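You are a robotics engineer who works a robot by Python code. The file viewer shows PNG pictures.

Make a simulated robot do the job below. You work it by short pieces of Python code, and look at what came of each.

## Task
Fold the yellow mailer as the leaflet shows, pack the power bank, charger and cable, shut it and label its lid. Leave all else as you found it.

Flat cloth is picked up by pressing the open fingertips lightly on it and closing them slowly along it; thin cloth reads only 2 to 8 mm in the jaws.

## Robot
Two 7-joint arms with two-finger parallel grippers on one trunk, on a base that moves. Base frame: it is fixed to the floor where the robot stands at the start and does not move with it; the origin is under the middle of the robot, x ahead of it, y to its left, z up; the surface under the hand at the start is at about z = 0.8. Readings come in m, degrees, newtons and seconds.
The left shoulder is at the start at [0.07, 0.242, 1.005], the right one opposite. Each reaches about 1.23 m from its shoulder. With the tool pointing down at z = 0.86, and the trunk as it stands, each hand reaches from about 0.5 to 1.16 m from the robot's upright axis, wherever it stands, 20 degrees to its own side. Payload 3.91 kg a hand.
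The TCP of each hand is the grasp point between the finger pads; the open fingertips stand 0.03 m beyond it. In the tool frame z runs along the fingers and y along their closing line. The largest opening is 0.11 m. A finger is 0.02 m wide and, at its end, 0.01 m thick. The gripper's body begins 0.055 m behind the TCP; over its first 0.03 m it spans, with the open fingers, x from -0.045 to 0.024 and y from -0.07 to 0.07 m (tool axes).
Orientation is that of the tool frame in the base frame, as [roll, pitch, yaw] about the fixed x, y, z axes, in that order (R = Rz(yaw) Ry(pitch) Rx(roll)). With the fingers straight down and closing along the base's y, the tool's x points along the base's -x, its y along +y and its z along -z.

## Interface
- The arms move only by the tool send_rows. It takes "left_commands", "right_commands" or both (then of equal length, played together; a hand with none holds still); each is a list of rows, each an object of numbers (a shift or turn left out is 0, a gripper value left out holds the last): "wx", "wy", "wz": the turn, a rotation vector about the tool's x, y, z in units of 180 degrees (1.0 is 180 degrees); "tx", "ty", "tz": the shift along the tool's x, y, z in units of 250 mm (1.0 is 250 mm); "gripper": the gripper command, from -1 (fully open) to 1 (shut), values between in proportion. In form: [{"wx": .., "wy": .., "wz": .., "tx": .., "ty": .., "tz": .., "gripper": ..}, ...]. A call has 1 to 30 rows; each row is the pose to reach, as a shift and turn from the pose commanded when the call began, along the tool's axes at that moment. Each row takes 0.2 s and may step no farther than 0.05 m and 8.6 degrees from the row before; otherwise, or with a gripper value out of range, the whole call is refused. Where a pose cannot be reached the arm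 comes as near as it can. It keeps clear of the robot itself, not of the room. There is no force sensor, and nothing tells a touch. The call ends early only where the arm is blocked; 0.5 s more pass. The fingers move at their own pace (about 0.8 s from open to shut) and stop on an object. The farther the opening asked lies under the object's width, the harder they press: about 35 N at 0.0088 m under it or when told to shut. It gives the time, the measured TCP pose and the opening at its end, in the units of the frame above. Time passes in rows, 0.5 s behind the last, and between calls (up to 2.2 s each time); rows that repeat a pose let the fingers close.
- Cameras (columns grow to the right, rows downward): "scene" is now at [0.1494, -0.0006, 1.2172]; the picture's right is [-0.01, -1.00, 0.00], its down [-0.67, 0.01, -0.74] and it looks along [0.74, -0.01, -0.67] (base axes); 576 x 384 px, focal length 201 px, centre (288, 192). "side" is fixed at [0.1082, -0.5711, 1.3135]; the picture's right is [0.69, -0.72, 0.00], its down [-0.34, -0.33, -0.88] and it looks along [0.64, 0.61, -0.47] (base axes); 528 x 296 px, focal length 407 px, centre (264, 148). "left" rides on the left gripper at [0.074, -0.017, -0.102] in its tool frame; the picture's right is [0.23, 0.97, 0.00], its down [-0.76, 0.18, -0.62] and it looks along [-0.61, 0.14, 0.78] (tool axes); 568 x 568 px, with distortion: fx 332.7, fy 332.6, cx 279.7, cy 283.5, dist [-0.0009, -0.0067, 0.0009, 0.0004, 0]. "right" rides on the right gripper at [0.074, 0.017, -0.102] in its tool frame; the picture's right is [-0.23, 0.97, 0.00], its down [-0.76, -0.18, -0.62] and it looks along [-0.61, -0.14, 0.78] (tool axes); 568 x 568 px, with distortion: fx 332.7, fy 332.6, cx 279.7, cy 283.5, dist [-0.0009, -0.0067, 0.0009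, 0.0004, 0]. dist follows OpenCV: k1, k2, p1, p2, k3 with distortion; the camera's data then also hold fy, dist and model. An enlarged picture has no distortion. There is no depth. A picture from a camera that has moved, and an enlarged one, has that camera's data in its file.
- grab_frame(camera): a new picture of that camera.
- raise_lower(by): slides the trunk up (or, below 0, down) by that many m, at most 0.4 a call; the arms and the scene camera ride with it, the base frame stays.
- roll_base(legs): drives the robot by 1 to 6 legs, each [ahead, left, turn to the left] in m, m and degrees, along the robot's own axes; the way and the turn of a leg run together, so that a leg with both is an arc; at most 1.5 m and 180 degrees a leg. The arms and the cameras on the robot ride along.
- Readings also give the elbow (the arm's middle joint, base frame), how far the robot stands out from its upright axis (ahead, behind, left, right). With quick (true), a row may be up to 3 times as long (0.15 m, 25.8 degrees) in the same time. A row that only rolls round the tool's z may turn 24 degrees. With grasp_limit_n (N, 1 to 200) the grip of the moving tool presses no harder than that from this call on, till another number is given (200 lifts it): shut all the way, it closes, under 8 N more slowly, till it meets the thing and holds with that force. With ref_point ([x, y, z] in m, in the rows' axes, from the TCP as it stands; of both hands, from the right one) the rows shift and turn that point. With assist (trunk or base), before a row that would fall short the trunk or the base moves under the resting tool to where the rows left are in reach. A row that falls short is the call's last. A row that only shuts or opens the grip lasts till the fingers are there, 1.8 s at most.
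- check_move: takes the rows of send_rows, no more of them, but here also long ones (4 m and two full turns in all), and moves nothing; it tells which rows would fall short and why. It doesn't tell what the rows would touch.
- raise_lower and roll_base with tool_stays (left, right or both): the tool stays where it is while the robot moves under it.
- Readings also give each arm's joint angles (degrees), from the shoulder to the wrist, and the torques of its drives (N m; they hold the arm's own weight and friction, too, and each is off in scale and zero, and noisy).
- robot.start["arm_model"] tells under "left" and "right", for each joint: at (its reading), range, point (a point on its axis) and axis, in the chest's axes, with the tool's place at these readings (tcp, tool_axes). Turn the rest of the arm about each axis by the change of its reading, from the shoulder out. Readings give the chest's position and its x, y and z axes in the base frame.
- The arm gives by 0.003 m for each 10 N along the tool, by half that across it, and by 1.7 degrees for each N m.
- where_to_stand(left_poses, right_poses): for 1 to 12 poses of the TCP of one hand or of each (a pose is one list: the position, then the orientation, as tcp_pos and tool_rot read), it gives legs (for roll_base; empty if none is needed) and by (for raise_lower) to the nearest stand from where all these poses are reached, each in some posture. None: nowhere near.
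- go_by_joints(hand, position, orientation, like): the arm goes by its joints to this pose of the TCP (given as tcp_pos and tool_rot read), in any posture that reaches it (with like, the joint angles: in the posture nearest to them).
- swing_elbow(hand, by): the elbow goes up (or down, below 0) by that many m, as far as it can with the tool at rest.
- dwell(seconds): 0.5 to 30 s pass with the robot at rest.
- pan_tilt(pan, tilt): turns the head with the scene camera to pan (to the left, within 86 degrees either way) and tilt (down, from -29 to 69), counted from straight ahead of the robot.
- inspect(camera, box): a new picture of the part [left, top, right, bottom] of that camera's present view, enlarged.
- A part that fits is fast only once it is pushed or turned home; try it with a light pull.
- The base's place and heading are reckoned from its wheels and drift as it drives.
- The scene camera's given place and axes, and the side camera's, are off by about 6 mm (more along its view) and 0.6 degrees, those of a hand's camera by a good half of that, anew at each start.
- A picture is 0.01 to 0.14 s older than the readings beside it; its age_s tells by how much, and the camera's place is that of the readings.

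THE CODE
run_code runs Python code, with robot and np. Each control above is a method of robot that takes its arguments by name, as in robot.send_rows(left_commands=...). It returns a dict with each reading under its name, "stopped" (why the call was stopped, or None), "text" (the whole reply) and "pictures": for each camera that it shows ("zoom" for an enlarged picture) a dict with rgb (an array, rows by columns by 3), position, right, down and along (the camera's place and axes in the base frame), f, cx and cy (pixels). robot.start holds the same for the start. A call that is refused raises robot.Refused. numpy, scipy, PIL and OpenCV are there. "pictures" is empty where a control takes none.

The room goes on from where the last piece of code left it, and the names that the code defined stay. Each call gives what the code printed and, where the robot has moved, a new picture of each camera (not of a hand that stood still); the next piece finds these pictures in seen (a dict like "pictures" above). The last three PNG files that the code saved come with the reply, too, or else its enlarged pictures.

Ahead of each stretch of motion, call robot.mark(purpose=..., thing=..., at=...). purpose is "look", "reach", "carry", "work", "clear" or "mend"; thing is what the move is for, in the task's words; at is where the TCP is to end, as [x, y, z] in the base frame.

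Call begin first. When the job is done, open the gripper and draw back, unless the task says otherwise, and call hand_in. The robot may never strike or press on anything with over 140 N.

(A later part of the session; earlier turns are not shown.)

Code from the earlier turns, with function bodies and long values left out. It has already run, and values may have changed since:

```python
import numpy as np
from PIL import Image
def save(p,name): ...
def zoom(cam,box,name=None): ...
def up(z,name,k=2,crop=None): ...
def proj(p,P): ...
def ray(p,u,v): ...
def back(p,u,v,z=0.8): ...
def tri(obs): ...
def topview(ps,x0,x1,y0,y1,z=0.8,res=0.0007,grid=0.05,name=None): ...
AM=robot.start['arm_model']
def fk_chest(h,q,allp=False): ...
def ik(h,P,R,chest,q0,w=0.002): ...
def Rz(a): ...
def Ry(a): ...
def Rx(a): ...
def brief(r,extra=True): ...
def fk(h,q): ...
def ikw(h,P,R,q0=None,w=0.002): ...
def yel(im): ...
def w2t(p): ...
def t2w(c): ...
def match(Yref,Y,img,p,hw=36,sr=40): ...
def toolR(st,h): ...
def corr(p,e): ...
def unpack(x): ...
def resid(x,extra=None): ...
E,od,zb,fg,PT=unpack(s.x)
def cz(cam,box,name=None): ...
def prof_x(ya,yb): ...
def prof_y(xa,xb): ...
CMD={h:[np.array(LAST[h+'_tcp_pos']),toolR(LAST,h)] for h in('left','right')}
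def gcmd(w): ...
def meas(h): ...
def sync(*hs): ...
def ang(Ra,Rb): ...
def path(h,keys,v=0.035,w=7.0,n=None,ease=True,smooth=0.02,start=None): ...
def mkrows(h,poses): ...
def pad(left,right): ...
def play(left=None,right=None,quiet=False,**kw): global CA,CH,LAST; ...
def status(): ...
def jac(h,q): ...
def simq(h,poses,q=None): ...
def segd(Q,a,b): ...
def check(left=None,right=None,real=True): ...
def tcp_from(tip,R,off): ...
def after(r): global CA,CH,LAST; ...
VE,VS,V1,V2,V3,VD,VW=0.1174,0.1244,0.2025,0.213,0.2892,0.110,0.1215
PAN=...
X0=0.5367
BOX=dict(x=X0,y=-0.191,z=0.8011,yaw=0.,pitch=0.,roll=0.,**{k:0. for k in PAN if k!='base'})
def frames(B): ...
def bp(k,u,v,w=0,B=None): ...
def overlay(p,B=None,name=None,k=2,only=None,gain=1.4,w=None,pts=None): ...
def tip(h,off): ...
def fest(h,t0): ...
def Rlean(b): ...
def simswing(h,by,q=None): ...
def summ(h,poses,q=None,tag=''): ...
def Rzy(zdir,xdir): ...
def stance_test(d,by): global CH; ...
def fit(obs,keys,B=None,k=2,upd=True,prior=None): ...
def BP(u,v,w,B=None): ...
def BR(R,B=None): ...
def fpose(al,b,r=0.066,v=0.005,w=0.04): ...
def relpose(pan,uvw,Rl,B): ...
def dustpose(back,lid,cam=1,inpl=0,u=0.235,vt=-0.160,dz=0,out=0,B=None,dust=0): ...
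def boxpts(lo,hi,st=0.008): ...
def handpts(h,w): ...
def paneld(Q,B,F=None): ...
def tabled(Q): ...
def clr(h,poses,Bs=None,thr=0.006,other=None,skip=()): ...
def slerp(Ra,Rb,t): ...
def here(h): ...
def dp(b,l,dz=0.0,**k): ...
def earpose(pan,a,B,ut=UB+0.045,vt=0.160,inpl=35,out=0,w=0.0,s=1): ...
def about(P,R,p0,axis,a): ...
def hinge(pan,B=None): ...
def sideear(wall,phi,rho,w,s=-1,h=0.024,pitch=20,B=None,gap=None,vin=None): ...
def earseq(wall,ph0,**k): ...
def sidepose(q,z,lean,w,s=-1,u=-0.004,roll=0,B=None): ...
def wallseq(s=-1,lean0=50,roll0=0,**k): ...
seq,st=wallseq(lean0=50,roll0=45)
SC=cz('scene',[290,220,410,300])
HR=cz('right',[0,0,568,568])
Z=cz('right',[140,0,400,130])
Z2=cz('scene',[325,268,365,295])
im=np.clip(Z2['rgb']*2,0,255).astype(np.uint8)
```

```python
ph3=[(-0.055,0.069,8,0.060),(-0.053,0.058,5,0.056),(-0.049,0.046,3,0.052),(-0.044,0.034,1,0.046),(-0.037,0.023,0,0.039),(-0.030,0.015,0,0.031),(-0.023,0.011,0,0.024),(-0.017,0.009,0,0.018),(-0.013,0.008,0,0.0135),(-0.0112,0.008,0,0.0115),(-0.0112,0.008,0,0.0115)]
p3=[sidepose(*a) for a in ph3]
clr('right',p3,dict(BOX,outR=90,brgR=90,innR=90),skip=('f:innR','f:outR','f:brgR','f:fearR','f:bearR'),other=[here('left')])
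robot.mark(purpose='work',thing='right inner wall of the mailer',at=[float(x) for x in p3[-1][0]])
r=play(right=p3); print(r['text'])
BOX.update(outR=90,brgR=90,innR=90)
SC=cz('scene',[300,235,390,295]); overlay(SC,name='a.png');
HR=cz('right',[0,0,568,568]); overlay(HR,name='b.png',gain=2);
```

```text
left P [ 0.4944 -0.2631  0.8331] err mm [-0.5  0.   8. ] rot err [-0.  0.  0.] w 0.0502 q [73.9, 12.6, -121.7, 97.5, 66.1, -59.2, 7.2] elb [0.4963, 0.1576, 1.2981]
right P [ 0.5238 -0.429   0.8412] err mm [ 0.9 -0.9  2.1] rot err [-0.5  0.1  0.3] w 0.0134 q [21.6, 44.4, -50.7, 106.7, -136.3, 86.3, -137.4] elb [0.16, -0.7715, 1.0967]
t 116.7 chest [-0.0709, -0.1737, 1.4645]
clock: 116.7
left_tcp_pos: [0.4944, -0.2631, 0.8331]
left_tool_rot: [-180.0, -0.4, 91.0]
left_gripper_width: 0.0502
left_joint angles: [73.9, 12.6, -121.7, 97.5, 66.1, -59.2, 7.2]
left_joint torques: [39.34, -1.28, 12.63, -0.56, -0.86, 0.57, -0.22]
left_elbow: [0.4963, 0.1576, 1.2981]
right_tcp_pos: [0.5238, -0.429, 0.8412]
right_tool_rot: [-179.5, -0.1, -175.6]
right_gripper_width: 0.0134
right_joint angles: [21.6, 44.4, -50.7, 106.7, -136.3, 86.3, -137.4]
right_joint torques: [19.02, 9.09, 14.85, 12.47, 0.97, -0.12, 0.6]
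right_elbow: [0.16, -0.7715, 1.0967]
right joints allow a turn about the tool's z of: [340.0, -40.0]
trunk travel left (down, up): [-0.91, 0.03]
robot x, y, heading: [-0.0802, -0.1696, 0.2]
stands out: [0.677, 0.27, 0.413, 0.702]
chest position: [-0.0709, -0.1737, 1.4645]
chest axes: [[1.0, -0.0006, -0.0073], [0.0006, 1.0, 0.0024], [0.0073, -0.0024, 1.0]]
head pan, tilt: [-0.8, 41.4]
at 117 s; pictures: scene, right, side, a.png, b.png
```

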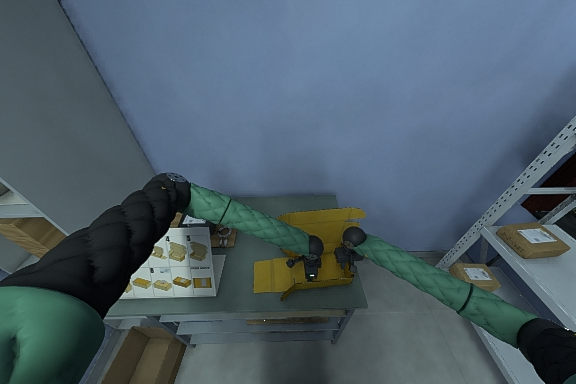

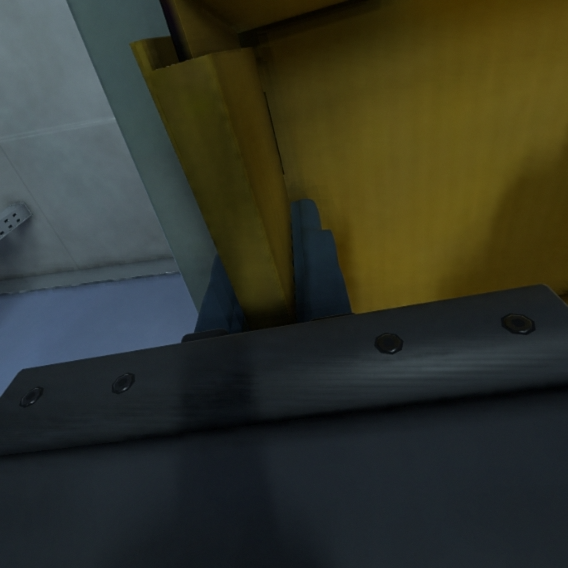

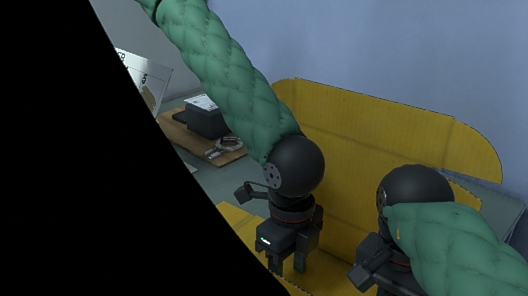

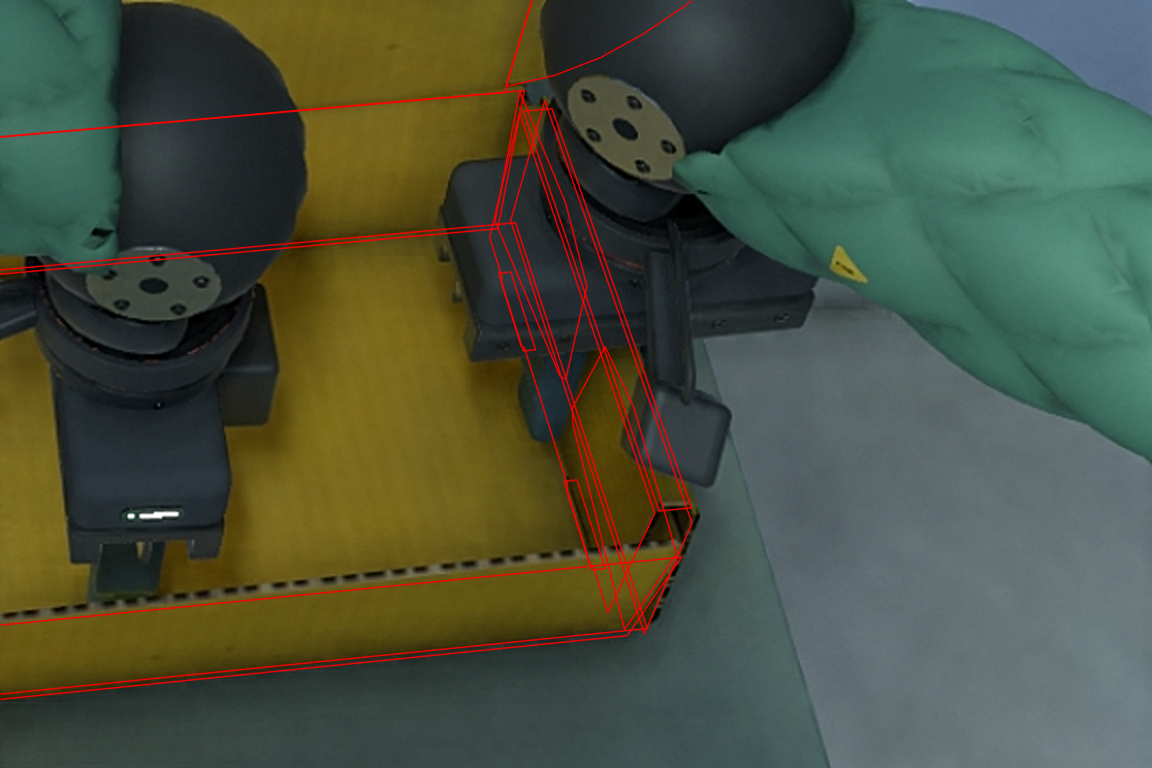

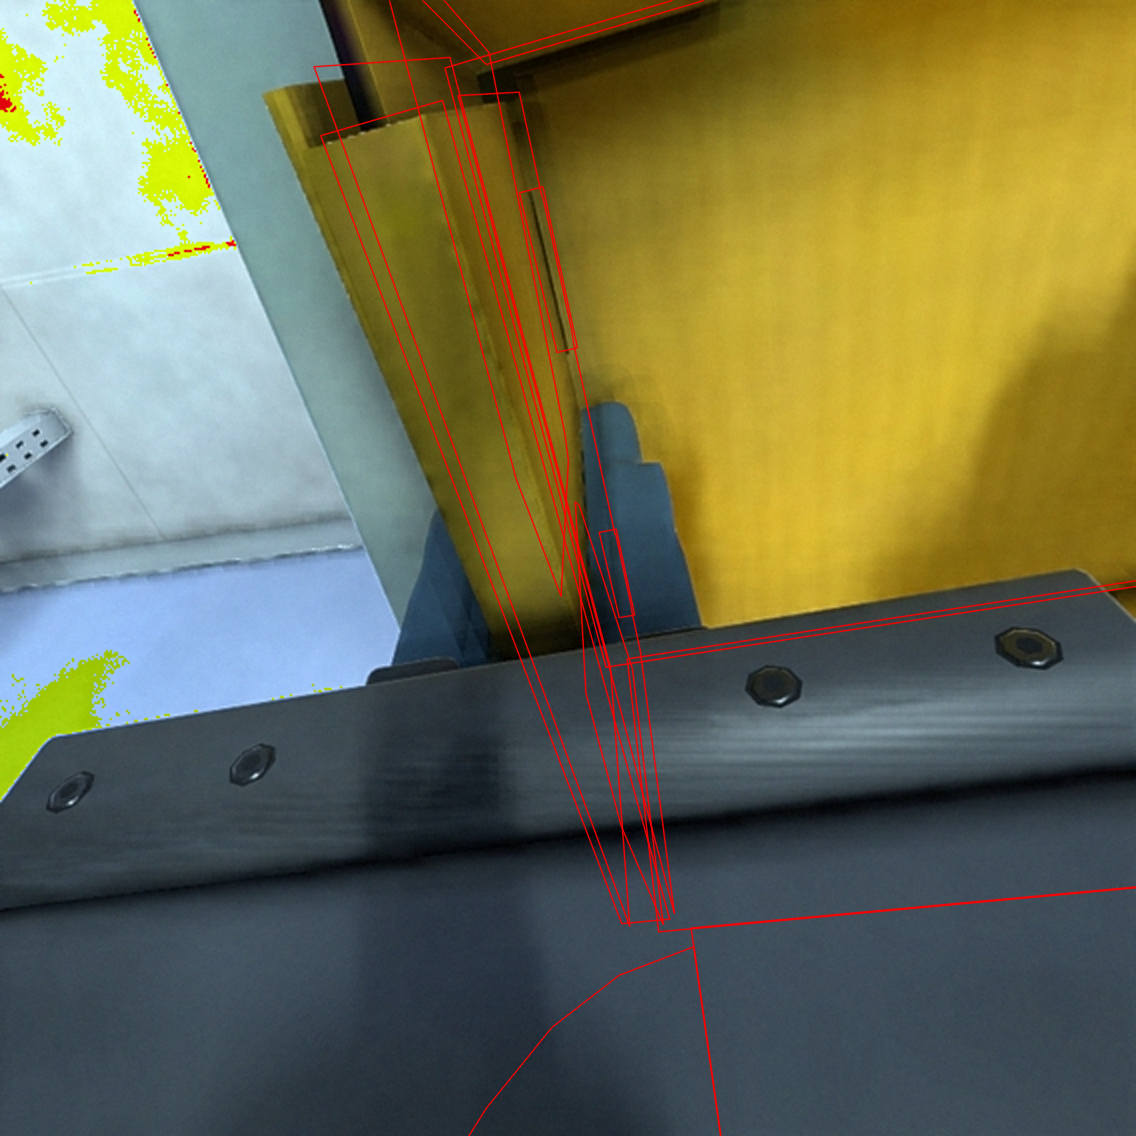

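```python
def show(p,name,g=2.0,k=2):
    im=(255*np.clip(p['rgb'].astype(float)/255*g,0,1)**0.85).astype(np.uint8); Image.fromarray(im).resize((im.shape[1]*k,im.shape[0]*k),Image.LANCZOS).save(name)
Z=cz('right',[205,50,345,190]); show(Z,'a.png',2.5)
Z2=cz('scene',[335,266,362,290]); show(Z2,'b.png')
Z3=cz('scene',[332,242,356,262]); show(Z3,'c.png')
print(r.keys())
```

```text
dict_keys(['stopped', 'text', 'clock', 'left_tcp_pos', 'left_tool_rot', 'left_gripper_width', 'left_joint angles', 'left_joint torques', 'left_elbow', 'right_tcp_pos', 'right_tool_rot', 'right_gripper_width', 'right_joint angles', 'right_joint torques', 'right_elbow', "right joints allow a turn about the tool's z of", 'trunk travel left (down, up)', 'robot x, y, heading', 'stands out', 'chest position', 'chest axes', 'head pan, tilt', 'pictures'])
at 117 s; pictures: a.png, b.png, c.png
```

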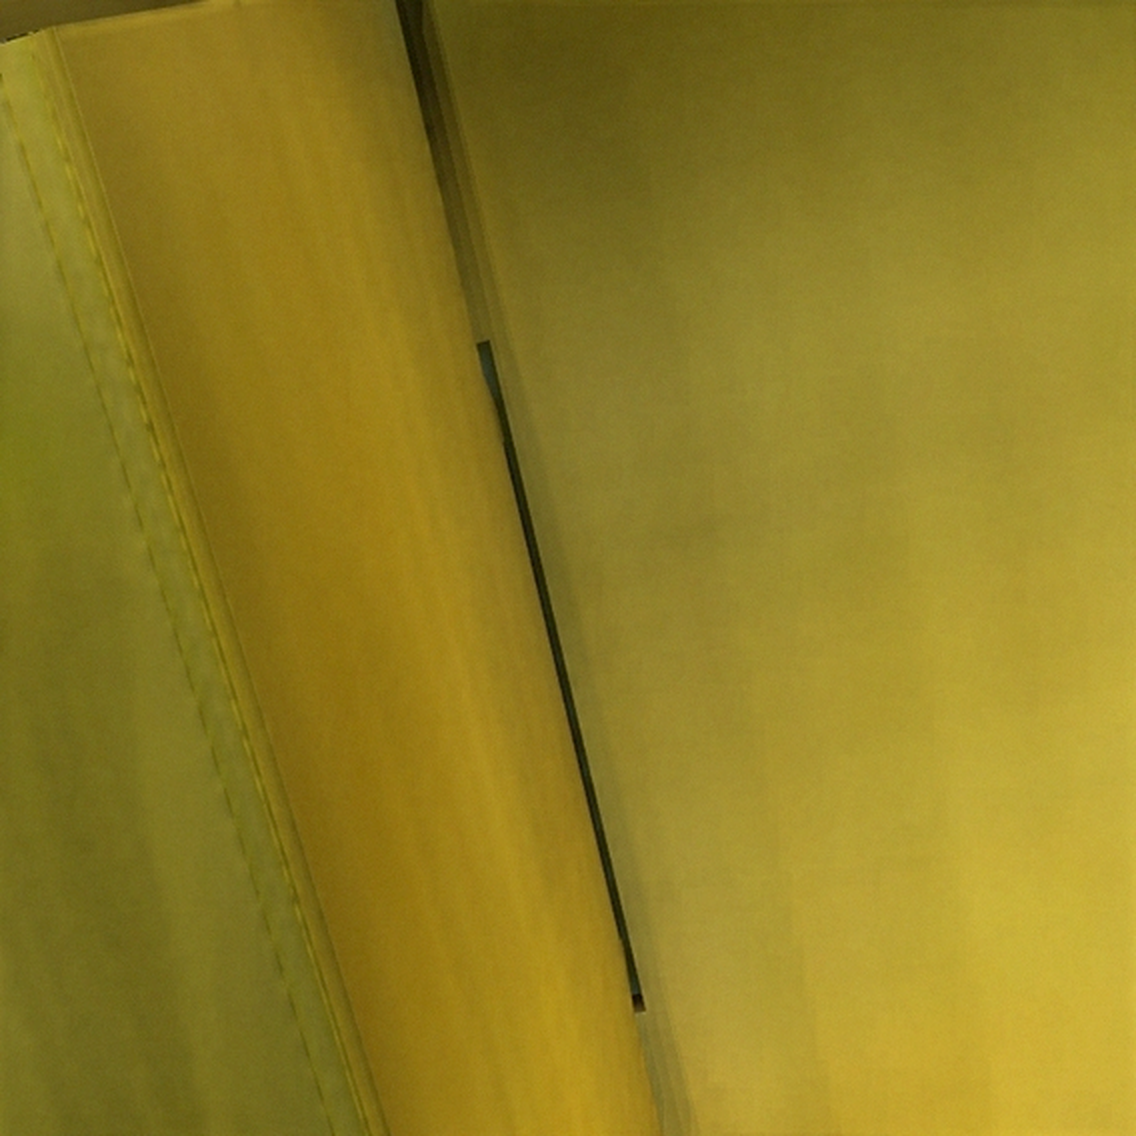

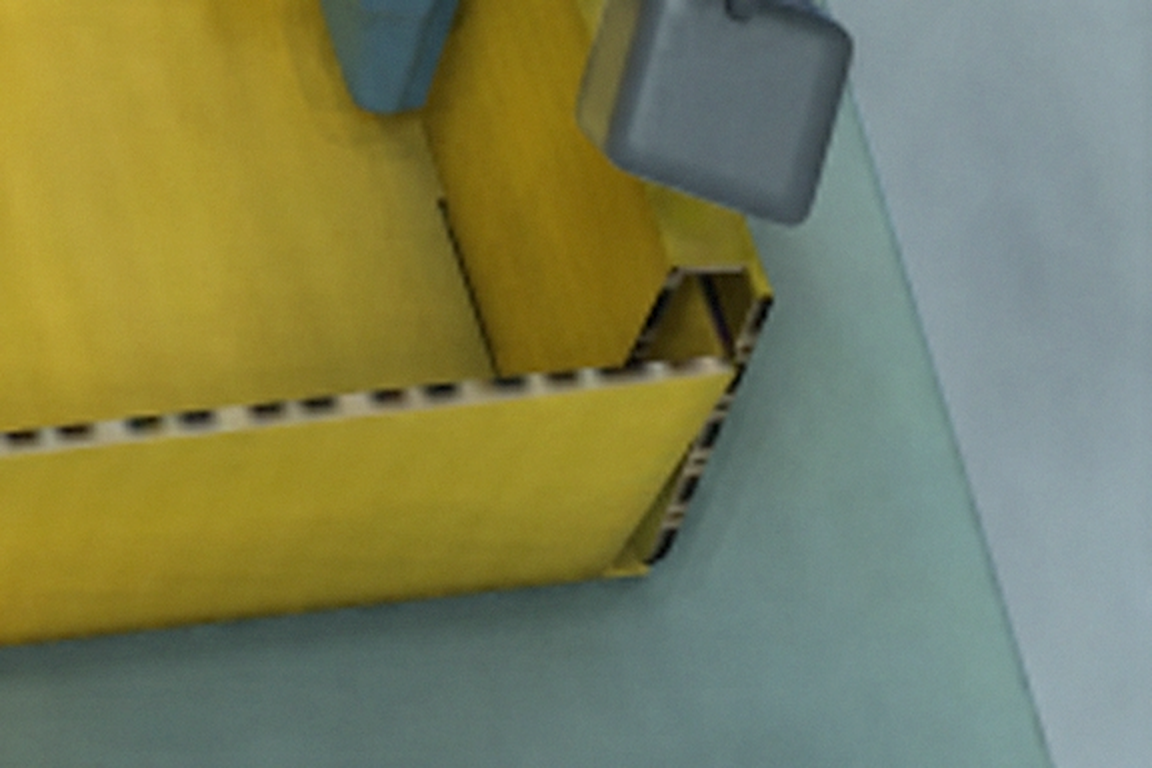

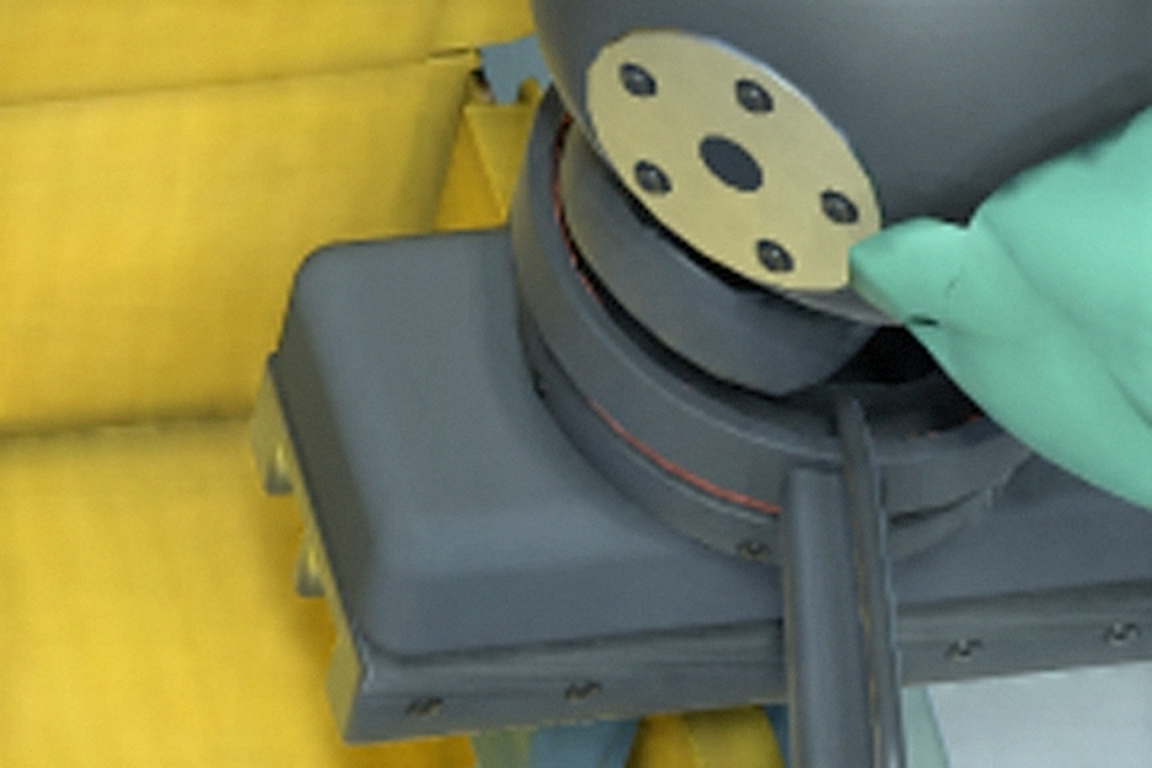

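```python
P,R,w=here('right')
robot.mark(purpose='work',thing='right inner wall of the mailer (check that it holds)',at=[float(x) for x in P])
r=play(right=[(P,R,0.028)])
Z=cz('right',[205,50,345,190]); show(Z,'a.png',2.5)
Z2=cz('scene',[325,245,375,290]); show(Z2,'b.png')
```

```text
left P [ 0.4944 -0.263   0.8331] err mm [-0.5  0.1  8. ] rot err [-0.1 -0.   0. ] w 0.0502 q [73.8, 12.6, -121.7, 97.5, 66.1, -59.1, 7.2] elb [0.4963, 0.1576, 1.2981]
right P [ 0.5231 -0.4275  0.8377] err mm [ 0.2  0.6 -1.4] rot err [ 0.  -0.1  0.3] w 0.0282 q [21.3, 44.4, -50.6, 106.7, -136.1, 85.7, -137.5] elb [0.1568, -0.7698, 1.0966]
t 117.5 chest [-0.0699, -0.1727, 1.4652]
at 118 s; pictures: scene, right, side, a.png, b.png
```

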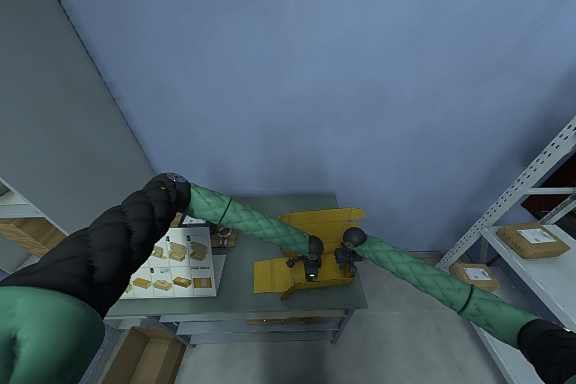

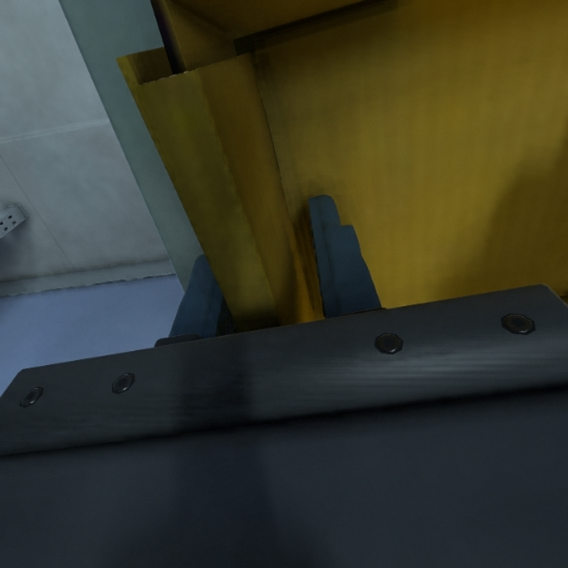

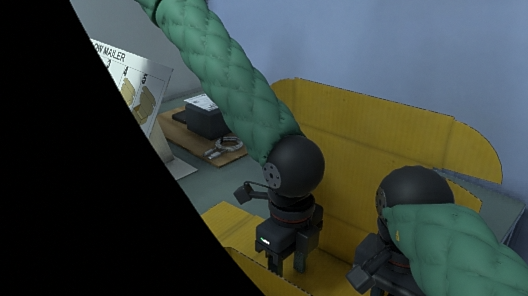

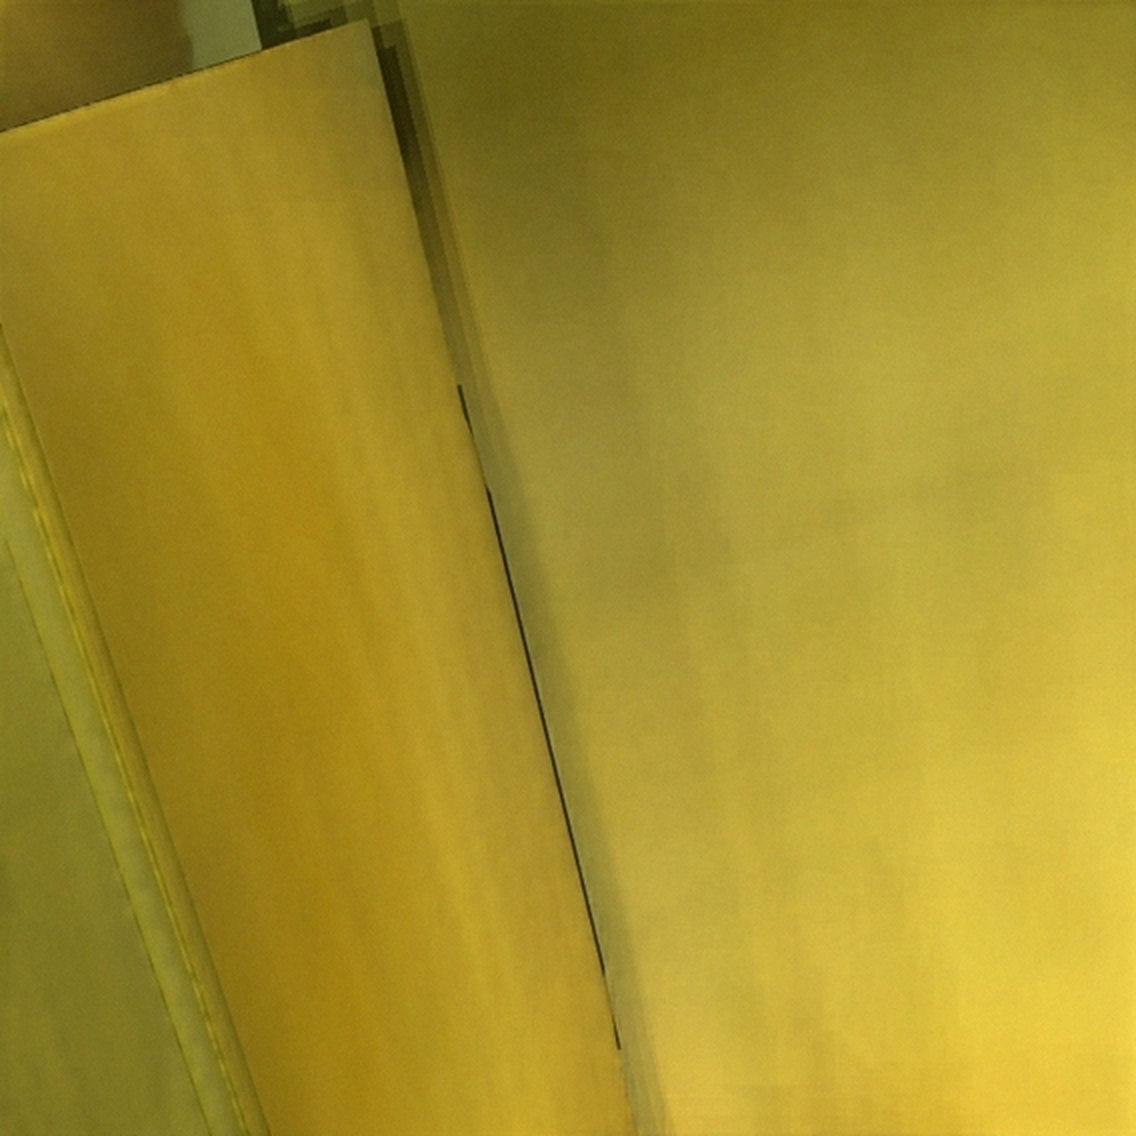

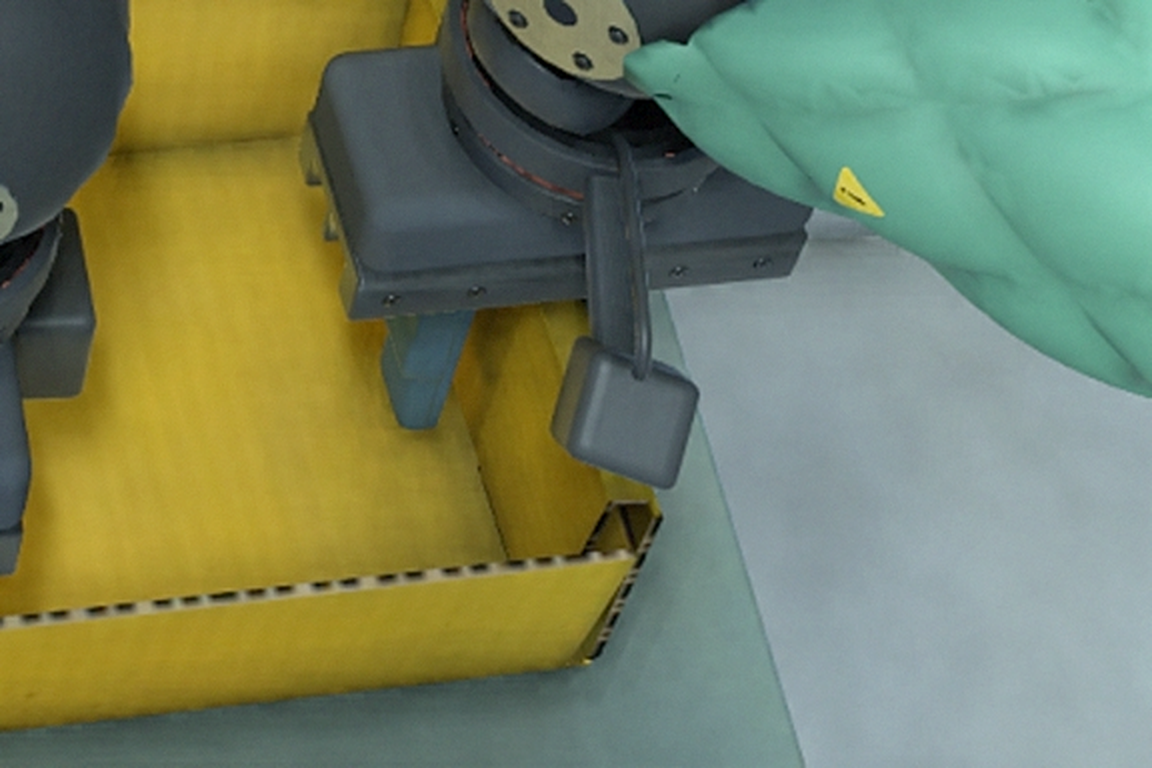

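```python
import inspect as _i
print(BOX)
status()
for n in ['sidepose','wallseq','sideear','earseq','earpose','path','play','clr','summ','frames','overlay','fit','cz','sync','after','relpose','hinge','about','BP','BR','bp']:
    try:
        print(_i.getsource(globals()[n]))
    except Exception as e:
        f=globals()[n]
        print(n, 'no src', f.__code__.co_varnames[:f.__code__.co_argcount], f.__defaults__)
```

```text
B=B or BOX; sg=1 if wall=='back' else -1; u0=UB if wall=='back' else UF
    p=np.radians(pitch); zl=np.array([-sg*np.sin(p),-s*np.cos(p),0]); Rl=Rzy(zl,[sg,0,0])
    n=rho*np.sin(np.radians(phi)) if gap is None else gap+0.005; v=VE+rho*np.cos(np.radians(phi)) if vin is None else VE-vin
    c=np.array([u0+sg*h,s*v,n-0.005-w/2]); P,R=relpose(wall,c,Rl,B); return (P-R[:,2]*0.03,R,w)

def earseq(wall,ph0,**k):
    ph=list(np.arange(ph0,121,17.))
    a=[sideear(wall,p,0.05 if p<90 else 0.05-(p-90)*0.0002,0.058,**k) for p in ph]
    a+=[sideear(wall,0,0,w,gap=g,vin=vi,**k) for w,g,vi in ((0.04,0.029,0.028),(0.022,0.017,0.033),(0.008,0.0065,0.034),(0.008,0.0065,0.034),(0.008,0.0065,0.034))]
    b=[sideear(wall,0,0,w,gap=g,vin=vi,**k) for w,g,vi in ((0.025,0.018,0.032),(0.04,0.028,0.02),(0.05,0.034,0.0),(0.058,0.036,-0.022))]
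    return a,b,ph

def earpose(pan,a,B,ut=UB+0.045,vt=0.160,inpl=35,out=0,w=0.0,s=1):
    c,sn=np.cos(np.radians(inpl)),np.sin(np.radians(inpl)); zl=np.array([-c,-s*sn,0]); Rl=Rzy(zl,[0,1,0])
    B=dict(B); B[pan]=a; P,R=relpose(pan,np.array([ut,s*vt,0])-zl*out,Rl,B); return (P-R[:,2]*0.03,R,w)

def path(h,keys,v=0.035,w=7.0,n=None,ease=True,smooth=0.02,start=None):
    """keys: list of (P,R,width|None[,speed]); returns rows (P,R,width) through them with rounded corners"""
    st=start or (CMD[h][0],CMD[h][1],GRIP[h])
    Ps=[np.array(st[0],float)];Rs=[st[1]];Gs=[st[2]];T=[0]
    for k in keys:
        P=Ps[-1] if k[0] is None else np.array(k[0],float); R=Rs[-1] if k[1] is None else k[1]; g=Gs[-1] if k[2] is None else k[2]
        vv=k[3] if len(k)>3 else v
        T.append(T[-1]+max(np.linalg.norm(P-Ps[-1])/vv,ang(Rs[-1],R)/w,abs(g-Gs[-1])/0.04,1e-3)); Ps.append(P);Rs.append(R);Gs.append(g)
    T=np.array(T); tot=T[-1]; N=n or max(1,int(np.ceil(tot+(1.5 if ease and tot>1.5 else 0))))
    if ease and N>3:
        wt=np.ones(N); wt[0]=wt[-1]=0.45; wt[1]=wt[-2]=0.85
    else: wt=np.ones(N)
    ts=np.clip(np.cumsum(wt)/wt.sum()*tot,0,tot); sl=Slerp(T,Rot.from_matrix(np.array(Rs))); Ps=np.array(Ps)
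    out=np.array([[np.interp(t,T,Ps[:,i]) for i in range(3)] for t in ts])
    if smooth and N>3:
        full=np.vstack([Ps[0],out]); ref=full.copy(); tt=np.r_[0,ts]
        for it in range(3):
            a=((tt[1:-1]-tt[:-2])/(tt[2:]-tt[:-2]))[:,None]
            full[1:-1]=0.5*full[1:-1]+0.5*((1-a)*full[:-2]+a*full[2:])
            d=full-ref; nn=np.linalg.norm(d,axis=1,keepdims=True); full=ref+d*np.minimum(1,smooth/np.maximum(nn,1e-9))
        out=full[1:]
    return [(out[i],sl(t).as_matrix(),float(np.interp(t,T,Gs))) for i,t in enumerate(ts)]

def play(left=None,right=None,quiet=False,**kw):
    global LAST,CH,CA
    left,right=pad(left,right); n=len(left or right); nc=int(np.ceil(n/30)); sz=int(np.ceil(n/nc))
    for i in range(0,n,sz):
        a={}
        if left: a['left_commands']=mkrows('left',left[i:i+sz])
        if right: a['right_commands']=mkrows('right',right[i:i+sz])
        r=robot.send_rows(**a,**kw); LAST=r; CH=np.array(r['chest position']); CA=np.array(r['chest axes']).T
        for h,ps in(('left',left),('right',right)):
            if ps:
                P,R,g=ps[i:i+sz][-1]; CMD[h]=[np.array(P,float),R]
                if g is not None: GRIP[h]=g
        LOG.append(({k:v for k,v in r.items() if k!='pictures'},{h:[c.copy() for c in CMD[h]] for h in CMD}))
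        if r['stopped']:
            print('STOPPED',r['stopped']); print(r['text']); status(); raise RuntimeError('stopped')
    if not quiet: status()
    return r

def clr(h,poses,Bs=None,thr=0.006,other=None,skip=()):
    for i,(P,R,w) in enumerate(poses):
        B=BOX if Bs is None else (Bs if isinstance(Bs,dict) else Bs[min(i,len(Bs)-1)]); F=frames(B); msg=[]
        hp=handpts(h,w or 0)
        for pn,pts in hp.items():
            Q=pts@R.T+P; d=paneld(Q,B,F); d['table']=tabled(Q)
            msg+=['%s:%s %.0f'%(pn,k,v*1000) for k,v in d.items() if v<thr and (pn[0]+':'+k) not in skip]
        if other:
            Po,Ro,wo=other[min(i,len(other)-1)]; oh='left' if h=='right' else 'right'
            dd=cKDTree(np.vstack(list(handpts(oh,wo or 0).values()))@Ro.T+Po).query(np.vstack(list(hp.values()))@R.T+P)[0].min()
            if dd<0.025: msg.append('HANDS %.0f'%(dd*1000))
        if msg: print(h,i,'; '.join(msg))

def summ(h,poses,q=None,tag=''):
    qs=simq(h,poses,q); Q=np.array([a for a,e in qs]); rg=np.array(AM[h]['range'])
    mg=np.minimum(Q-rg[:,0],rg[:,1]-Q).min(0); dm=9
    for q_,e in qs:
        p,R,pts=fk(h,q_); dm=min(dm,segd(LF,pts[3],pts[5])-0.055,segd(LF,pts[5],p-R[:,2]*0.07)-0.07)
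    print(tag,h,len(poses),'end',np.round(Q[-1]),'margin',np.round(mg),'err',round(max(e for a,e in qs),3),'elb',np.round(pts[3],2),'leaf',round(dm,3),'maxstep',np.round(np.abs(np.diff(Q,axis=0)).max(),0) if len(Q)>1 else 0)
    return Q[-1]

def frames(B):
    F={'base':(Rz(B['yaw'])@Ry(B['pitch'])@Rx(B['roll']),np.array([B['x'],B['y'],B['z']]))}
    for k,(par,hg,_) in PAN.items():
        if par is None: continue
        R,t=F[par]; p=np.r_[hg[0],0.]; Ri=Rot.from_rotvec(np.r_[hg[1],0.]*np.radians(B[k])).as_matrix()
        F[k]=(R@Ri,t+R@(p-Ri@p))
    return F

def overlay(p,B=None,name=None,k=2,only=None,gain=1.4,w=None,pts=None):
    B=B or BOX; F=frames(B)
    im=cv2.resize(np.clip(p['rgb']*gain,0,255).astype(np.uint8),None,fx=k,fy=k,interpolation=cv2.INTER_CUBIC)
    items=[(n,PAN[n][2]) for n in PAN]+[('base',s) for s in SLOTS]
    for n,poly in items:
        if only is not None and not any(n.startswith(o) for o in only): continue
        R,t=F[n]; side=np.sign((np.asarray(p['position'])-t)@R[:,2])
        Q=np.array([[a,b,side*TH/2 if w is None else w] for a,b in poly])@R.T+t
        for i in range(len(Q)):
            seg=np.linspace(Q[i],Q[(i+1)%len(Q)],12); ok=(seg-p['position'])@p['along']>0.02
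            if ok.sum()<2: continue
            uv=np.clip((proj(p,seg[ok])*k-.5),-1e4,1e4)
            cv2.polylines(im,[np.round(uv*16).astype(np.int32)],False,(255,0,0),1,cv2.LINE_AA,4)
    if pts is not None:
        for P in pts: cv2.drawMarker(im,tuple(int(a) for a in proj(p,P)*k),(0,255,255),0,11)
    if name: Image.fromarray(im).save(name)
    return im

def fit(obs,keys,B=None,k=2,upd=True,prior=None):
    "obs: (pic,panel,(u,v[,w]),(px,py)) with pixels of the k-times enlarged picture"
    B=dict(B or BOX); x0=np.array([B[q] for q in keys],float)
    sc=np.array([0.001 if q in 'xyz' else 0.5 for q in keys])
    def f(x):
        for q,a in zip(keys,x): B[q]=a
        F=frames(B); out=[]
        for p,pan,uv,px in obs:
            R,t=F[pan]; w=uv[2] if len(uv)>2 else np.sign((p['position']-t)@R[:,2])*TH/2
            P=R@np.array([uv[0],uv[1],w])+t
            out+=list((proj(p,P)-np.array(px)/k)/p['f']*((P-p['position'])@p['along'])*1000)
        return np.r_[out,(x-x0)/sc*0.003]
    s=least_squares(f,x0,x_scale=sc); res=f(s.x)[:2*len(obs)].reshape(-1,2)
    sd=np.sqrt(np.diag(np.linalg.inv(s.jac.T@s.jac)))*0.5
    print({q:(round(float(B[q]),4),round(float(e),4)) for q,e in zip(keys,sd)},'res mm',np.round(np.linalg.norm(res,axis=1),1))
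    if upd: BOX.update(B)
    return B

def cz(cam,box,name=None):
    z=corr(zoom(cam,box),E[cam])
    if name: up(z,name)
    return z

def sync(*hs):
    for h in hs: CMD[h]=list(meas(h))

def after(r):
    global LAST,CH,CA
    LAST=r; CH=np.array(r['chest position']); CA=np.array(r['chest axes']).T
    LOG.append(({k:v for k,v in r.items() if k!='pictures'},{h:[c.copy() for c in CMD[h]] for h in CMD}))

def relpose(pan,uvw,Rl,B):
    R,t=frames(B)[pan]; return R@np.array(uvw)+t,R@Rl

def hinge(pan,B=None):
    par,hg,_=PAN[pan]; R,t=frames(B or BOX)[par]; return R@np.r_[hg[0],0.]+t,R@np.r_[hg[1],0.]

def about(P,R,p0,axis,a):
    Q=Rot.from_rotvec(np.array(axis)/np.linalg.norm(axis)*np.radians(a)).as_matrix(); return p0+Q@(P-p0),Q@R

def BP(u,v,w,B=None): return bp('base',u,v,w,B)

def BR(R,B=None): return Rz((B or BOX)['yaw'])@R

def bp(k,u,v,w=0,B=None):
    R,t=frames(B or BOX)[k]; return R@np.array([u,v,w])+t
at 118 s; pictures: none, as the robot has not moved
```

```python
print(BOX)
status()
print({k:(v[0],v[1],np.round(v[2],4).tolist()) for k,v in PAN.items() if not k.endswith('R')})
```

```text
{'x': np.float64(0.5184398254275692), 'y': np.float64(-0.3091389744959193), 'z': 0.8011, 'yaw': np.float64(4.077300430252625), 'pitch': 0, 'roll': 0, 'front': np.float64(83.15768780977285), 'back': np.float64(83.98097077623547), 'lid': np.float64(8.217171893673619), 'tuck': 0.0, 'fearL': np.float64(-34.02226744194655), 'bearL': np.float64(-48.970355713150106), 'outL': 0, 'brgL': 0.0, 'innL': 0.0, 'dustL': 0.0, 'wingL': 0.0, 'fearR': np.float64(88.24473312689975), 'bearR': np.float64(87.70278387130804), 'outR': 90, 'brgR': 90, 'innR': 90, 'dustR': 0.0, 'wingR': 0.0}
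left P [ 0.4944 -0.263   0.8331] err mm [-0.5  0.1  8. ] rot err [-0.1 -0.   0. ] w 0.0502 q [73.8, 12.6, -121.7, 97.5, 66.1, -59.1, 7.2] elb [0.4963, 0.1576, 1.2981]
right P [ 0.5231 -0.4275  0.8377] err mm [ 0.2  0.6 -1.4] rot err [ 0.  -0.1  0.3] w 0.0282 q [21.3, 44.4, -50.6, 106.7, -136.1, 85.7, -137.5] elb [0.1568, -0.7698, 1.0966]
t 117.5 chest [-0.0699, -0.1727, 1.4652]
{'base': (None, None, [[-0.0768, -0.1244], [0.0768, -0.1244], [0.0768, 0.1244], [-0.0768, 0.1244]]), 'front': ('base', ((-0.0768, 0), (0, 1)), [[-0.1528, -0.1174], [-0.0768, -0.1174], [-0.0768, 0.1174], [-0.1528, 0.1174]]), 'back': ('base', ((0.0768, 0), (0, -1)), [[0.0768, -0.1174], [0.1548, -0.1174], [0.1548, 0.1174], [0.0768, 0.1174]]), 'lid': ('back', ((0.1548, 0), (0, -1)), [[0.1548, -0.11], [0.3114, -0.11], [0.3114, 0.11], [0.1548, 0.11]]), 'tuck': ('lid', ((0.3114, 0), (0, -1)), [[0.3114, -0.1215], [0.3898, -0.1215], [0.3898, 0.1215], [0.3114, 0.1215]]), 'fearL': ('front', ((0, 0.1174), (1, 0)), [[-0.0795, 0.1174], [-0.0795, 0.186], [-0.0837, 0.1903], [-0.1367, 0.1903], [-0.1492, 0.165], [-0.1527, 0.1174]]), 'bearL': ('back', ((0, 0.1174), (1, 0)), [[0.0801, 0.1174], [0.0813, 0.186], [0.0853, 0.1903], [0.1378, 0.1903], [0.1503, 0.165], [0.153, 0.1174]]), 'outL': ('base', ((0, 0.1244), (1, 0)), [[-0.078, 0.1244], [-0.078, 0.2025], [0.0786, 0.2025], [0.0786, 0.1244]]), 'brgL': ('outL', ((0, 0.2025), (1, 0)), [[-0.0737, 0.2025], [-0.0737, 0.213], [0.0743, 0.213], [0.0743, 0.2025]]), 'innL': ('brgL', ((0, 0.213), (1, 0)), [[-0.0737, 0.213], [-0.0707, 0.2892], [-0.0547, 0.2892], [-0.0527, 0.2922], [-0.0277, 0.2922], [-0.0257, 0.2892], [0.0263, 0.2892], [0.0283, 0.2922], [0.0533, 0.2922], [0.0553, 0.2892], [0.0713, 0.2892], [0.0743, 0.213]]), 'dustL': ('lid', ((0, 0.11), (1, 0)), [[0.3018, 0.11],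 [0.3013, 0.132], [0.2963, 0.155], [0.2858, 0.179], [0.2218, 0.179], [0.2013, 0.167], [0.1853, 0.155], [0.1723, 0.142], [0.1633, 0.127], [0.1588, 0.11]]), 'wingL': ('tuck', ((0, 0.1215), (1, 0)), [[0.3148, 0.1215], [0.3193, 0.192], [0.3293, 0.191], [0.3443, 0.186], [0.3593, 0.177], [0.3713, 0.165], [0.3803, 0.151], [0.3843, 0.137], [0.3853, 0.1215]])}
at 118 s; pictures: none, as the robot has not moved
```

```python
def grab(cam):
    r=robot.grab_frame(camera=cam); return corr(r['pictures'][cam],E[cam])
ps=grab('scene'); pd_=grab('side'); pl=grab('left')
overlay(ps,name='a.png'); overlay(pd_,name='b.png'); overlay(pl,name='c.png')
print(AM['left']['range'],AM['right']['range'])
```

```text
[[-66.0, 170.0], [-23.0, 147.0], [-147.0, 147.0], [2.0, 144.0], [-164.0, 164.0], [-115.0, 115.0], [-172.0, 172.0]] [[-66.0, 170.0], [-23.0, 147.0], [-147.0, 147.0], [2.0, 144.0], [-164.0, 164.0], [-115.0, 115.0], [-172.0, 172.0]]
at 118 s; pictures: a.png, b.png, c.png
```

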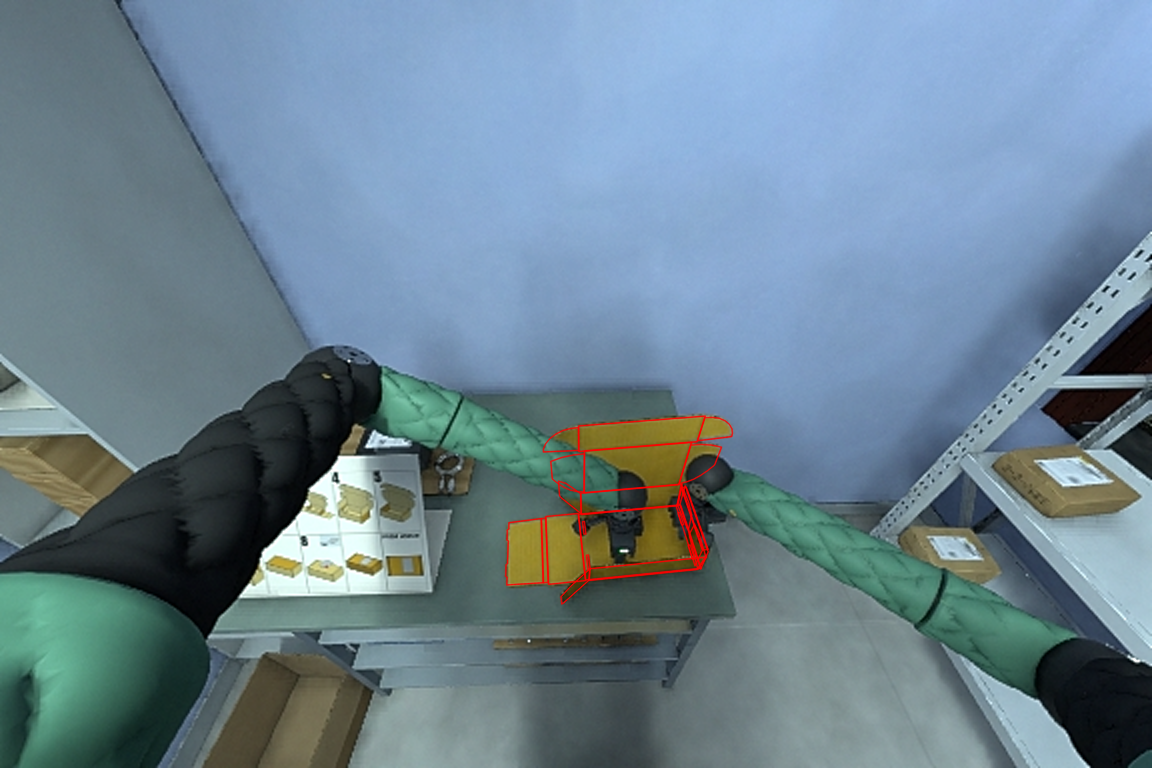

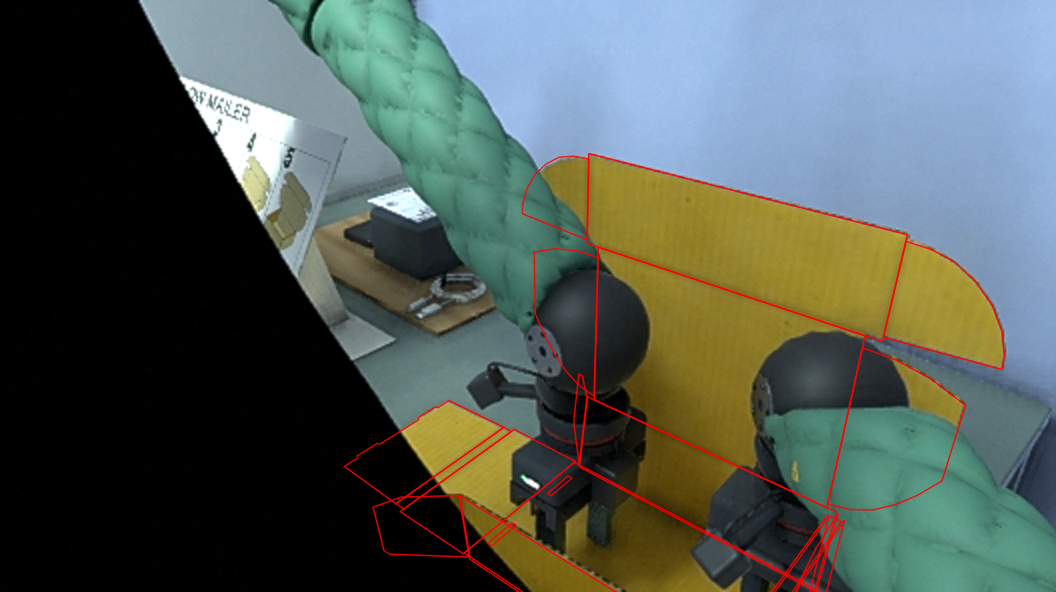

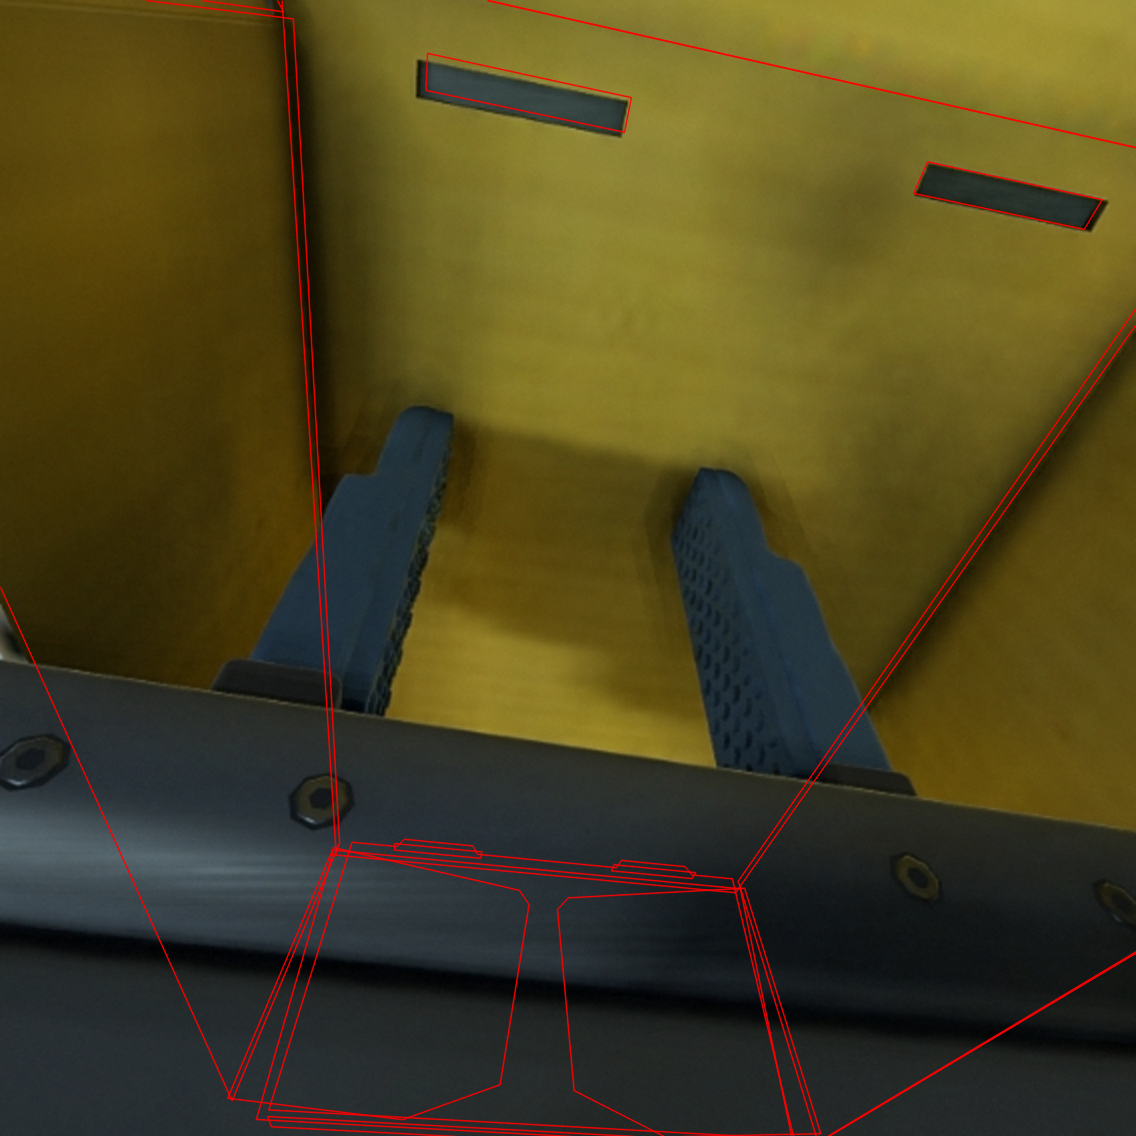

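```python
for yaw,x,y in ((4,0.518,-0.309),(20,0.52,-0.28),(35,0.50,-0.25)):
    B=dict(BOX); B.update(yaw=yaw,x=x,y=y,front=86)
    for pitch in (20,35):
        a,b,ph=earseq('back',-50,s=1,B=B,pitch=pitch)
        a2,b2,ph=earseq('front',-50,s=1,B=B,pitch=pitch)
        up_=(CMD['left'][0]+[0,0,0.13],CMD['left'][1],0.05)
        rows=path('left',[up_,(a[0][0]+[0,0,0.06],a[0][1],0.058),a[0]])
        q=summ('left',rows+a+b,tag=f'yaw{yaw} p{pitch} back')
        summ('left',path('left',[a2[0]],start=b[-1])+a2+b2,q,tag='      front')
```

```text
yaw4 p20 back left 52 end [  74.   29. -135.   86. -135.  -35.   23.] margin [ 84.  36.   9.  32.  27.  52. 140.] err 0.0 elb [0.45 0.31 1.3 ] leaf -0.052 maxstep 33.0
      front left 28 end [  60.   40. -122.  103. -132.  -19.   -5.] margin [ 97.  53.  13.  36.  29.  81. 151.] err 0.0 elb [0.36 0.4  1.24] leaf -0.04 maxstep 6.0
yaw4 p35 back left 52 end [  58.   38. -104.   91.  -46.   22.  -81.] margin [82. 36. 11. 33. 93. 52. 86.] err 0.0 elb [0.37 0.38 1.22] leaf -0.053 maxstep 7.0
      front left 28 end [  65.   40. -124.  108.  -58.   -5.  -75.] margin [101.  55.  15.  30. 105.  95.  91.] err 0.0 elb [0.38 0.39 1.27] leaf -0.021 maxstep 6.0
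yaw20 p20 back left 50 end [  75.   32. -143.   97.  -97.  -37.   -9.] margin [ 83.  36.   0.  29.  60.  51. 156.] err 0.0 elb [0.44 0.34 1.32] leaf -0.055 maxstep 11.0
      front left 28 end [  66.   35. -138.  110.  -77.  -38.  -50.] margin [ 95.  53.   5.  30.  68.  72. 112.] err 0.0 elb [0.4  0.36 1.26] leaf -0.012 maxstep 8.0
yaw20 p35 back left 50 end [  57.   45. -108.  101.  -77.    4.  -44.] margin [ 81.  36.   6.  30.  87.  52. 109.] err 0.0 elb [0.33 0.43 1.24] leaf -0.051 maxstep 19.0
      front left 28 end [  75.   29. -145.  115.  -48.  -37.  -66.] margin [ 94.  46.   0.  25.  87.  70. 100.] err 0.0 elb [0.45 0.31 1.32] leaf 0.011 maxstep 13.0
yaw35 p20 back left 49 end [  73.   36. -145.  107.  -73.  -47.  -32.] margin [ 81.  36.   0.  25.  82.  51. 139.] err 0.0 elb [0.41 0.37 1.3 ] leaf -0.048 maxstep 9.0
      front left 28 end [  65.   30. -143.  115.  -59.  -60.  -61.] margin [ 98.  48.   2.  27.  92.  49. 104.] err 0.0 elb [0.41 0.32 1.24] leaf 0.042 maxstep 6.0
yaw35 p35 back left 48 end [  77.   36. -144.  111.  -53.  -34.  -46.] margin [ 80.  36.   1.  25.  93.  51. 125.] err 0.0 elb [0.42 0.37 1.34] leaf -0.03 maxstep 10.0
      front left 28 end [  71.   26. -146.  120.  -37.  -57.  -69.] margin [ 93.  44.   0.  22. 113.  49.  99.] err 0.0 elb [0.45 0.29 1.28] leaf 0.061 maxstep 5.0
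at 118 s; pictures: none, as the robot has not moved
```

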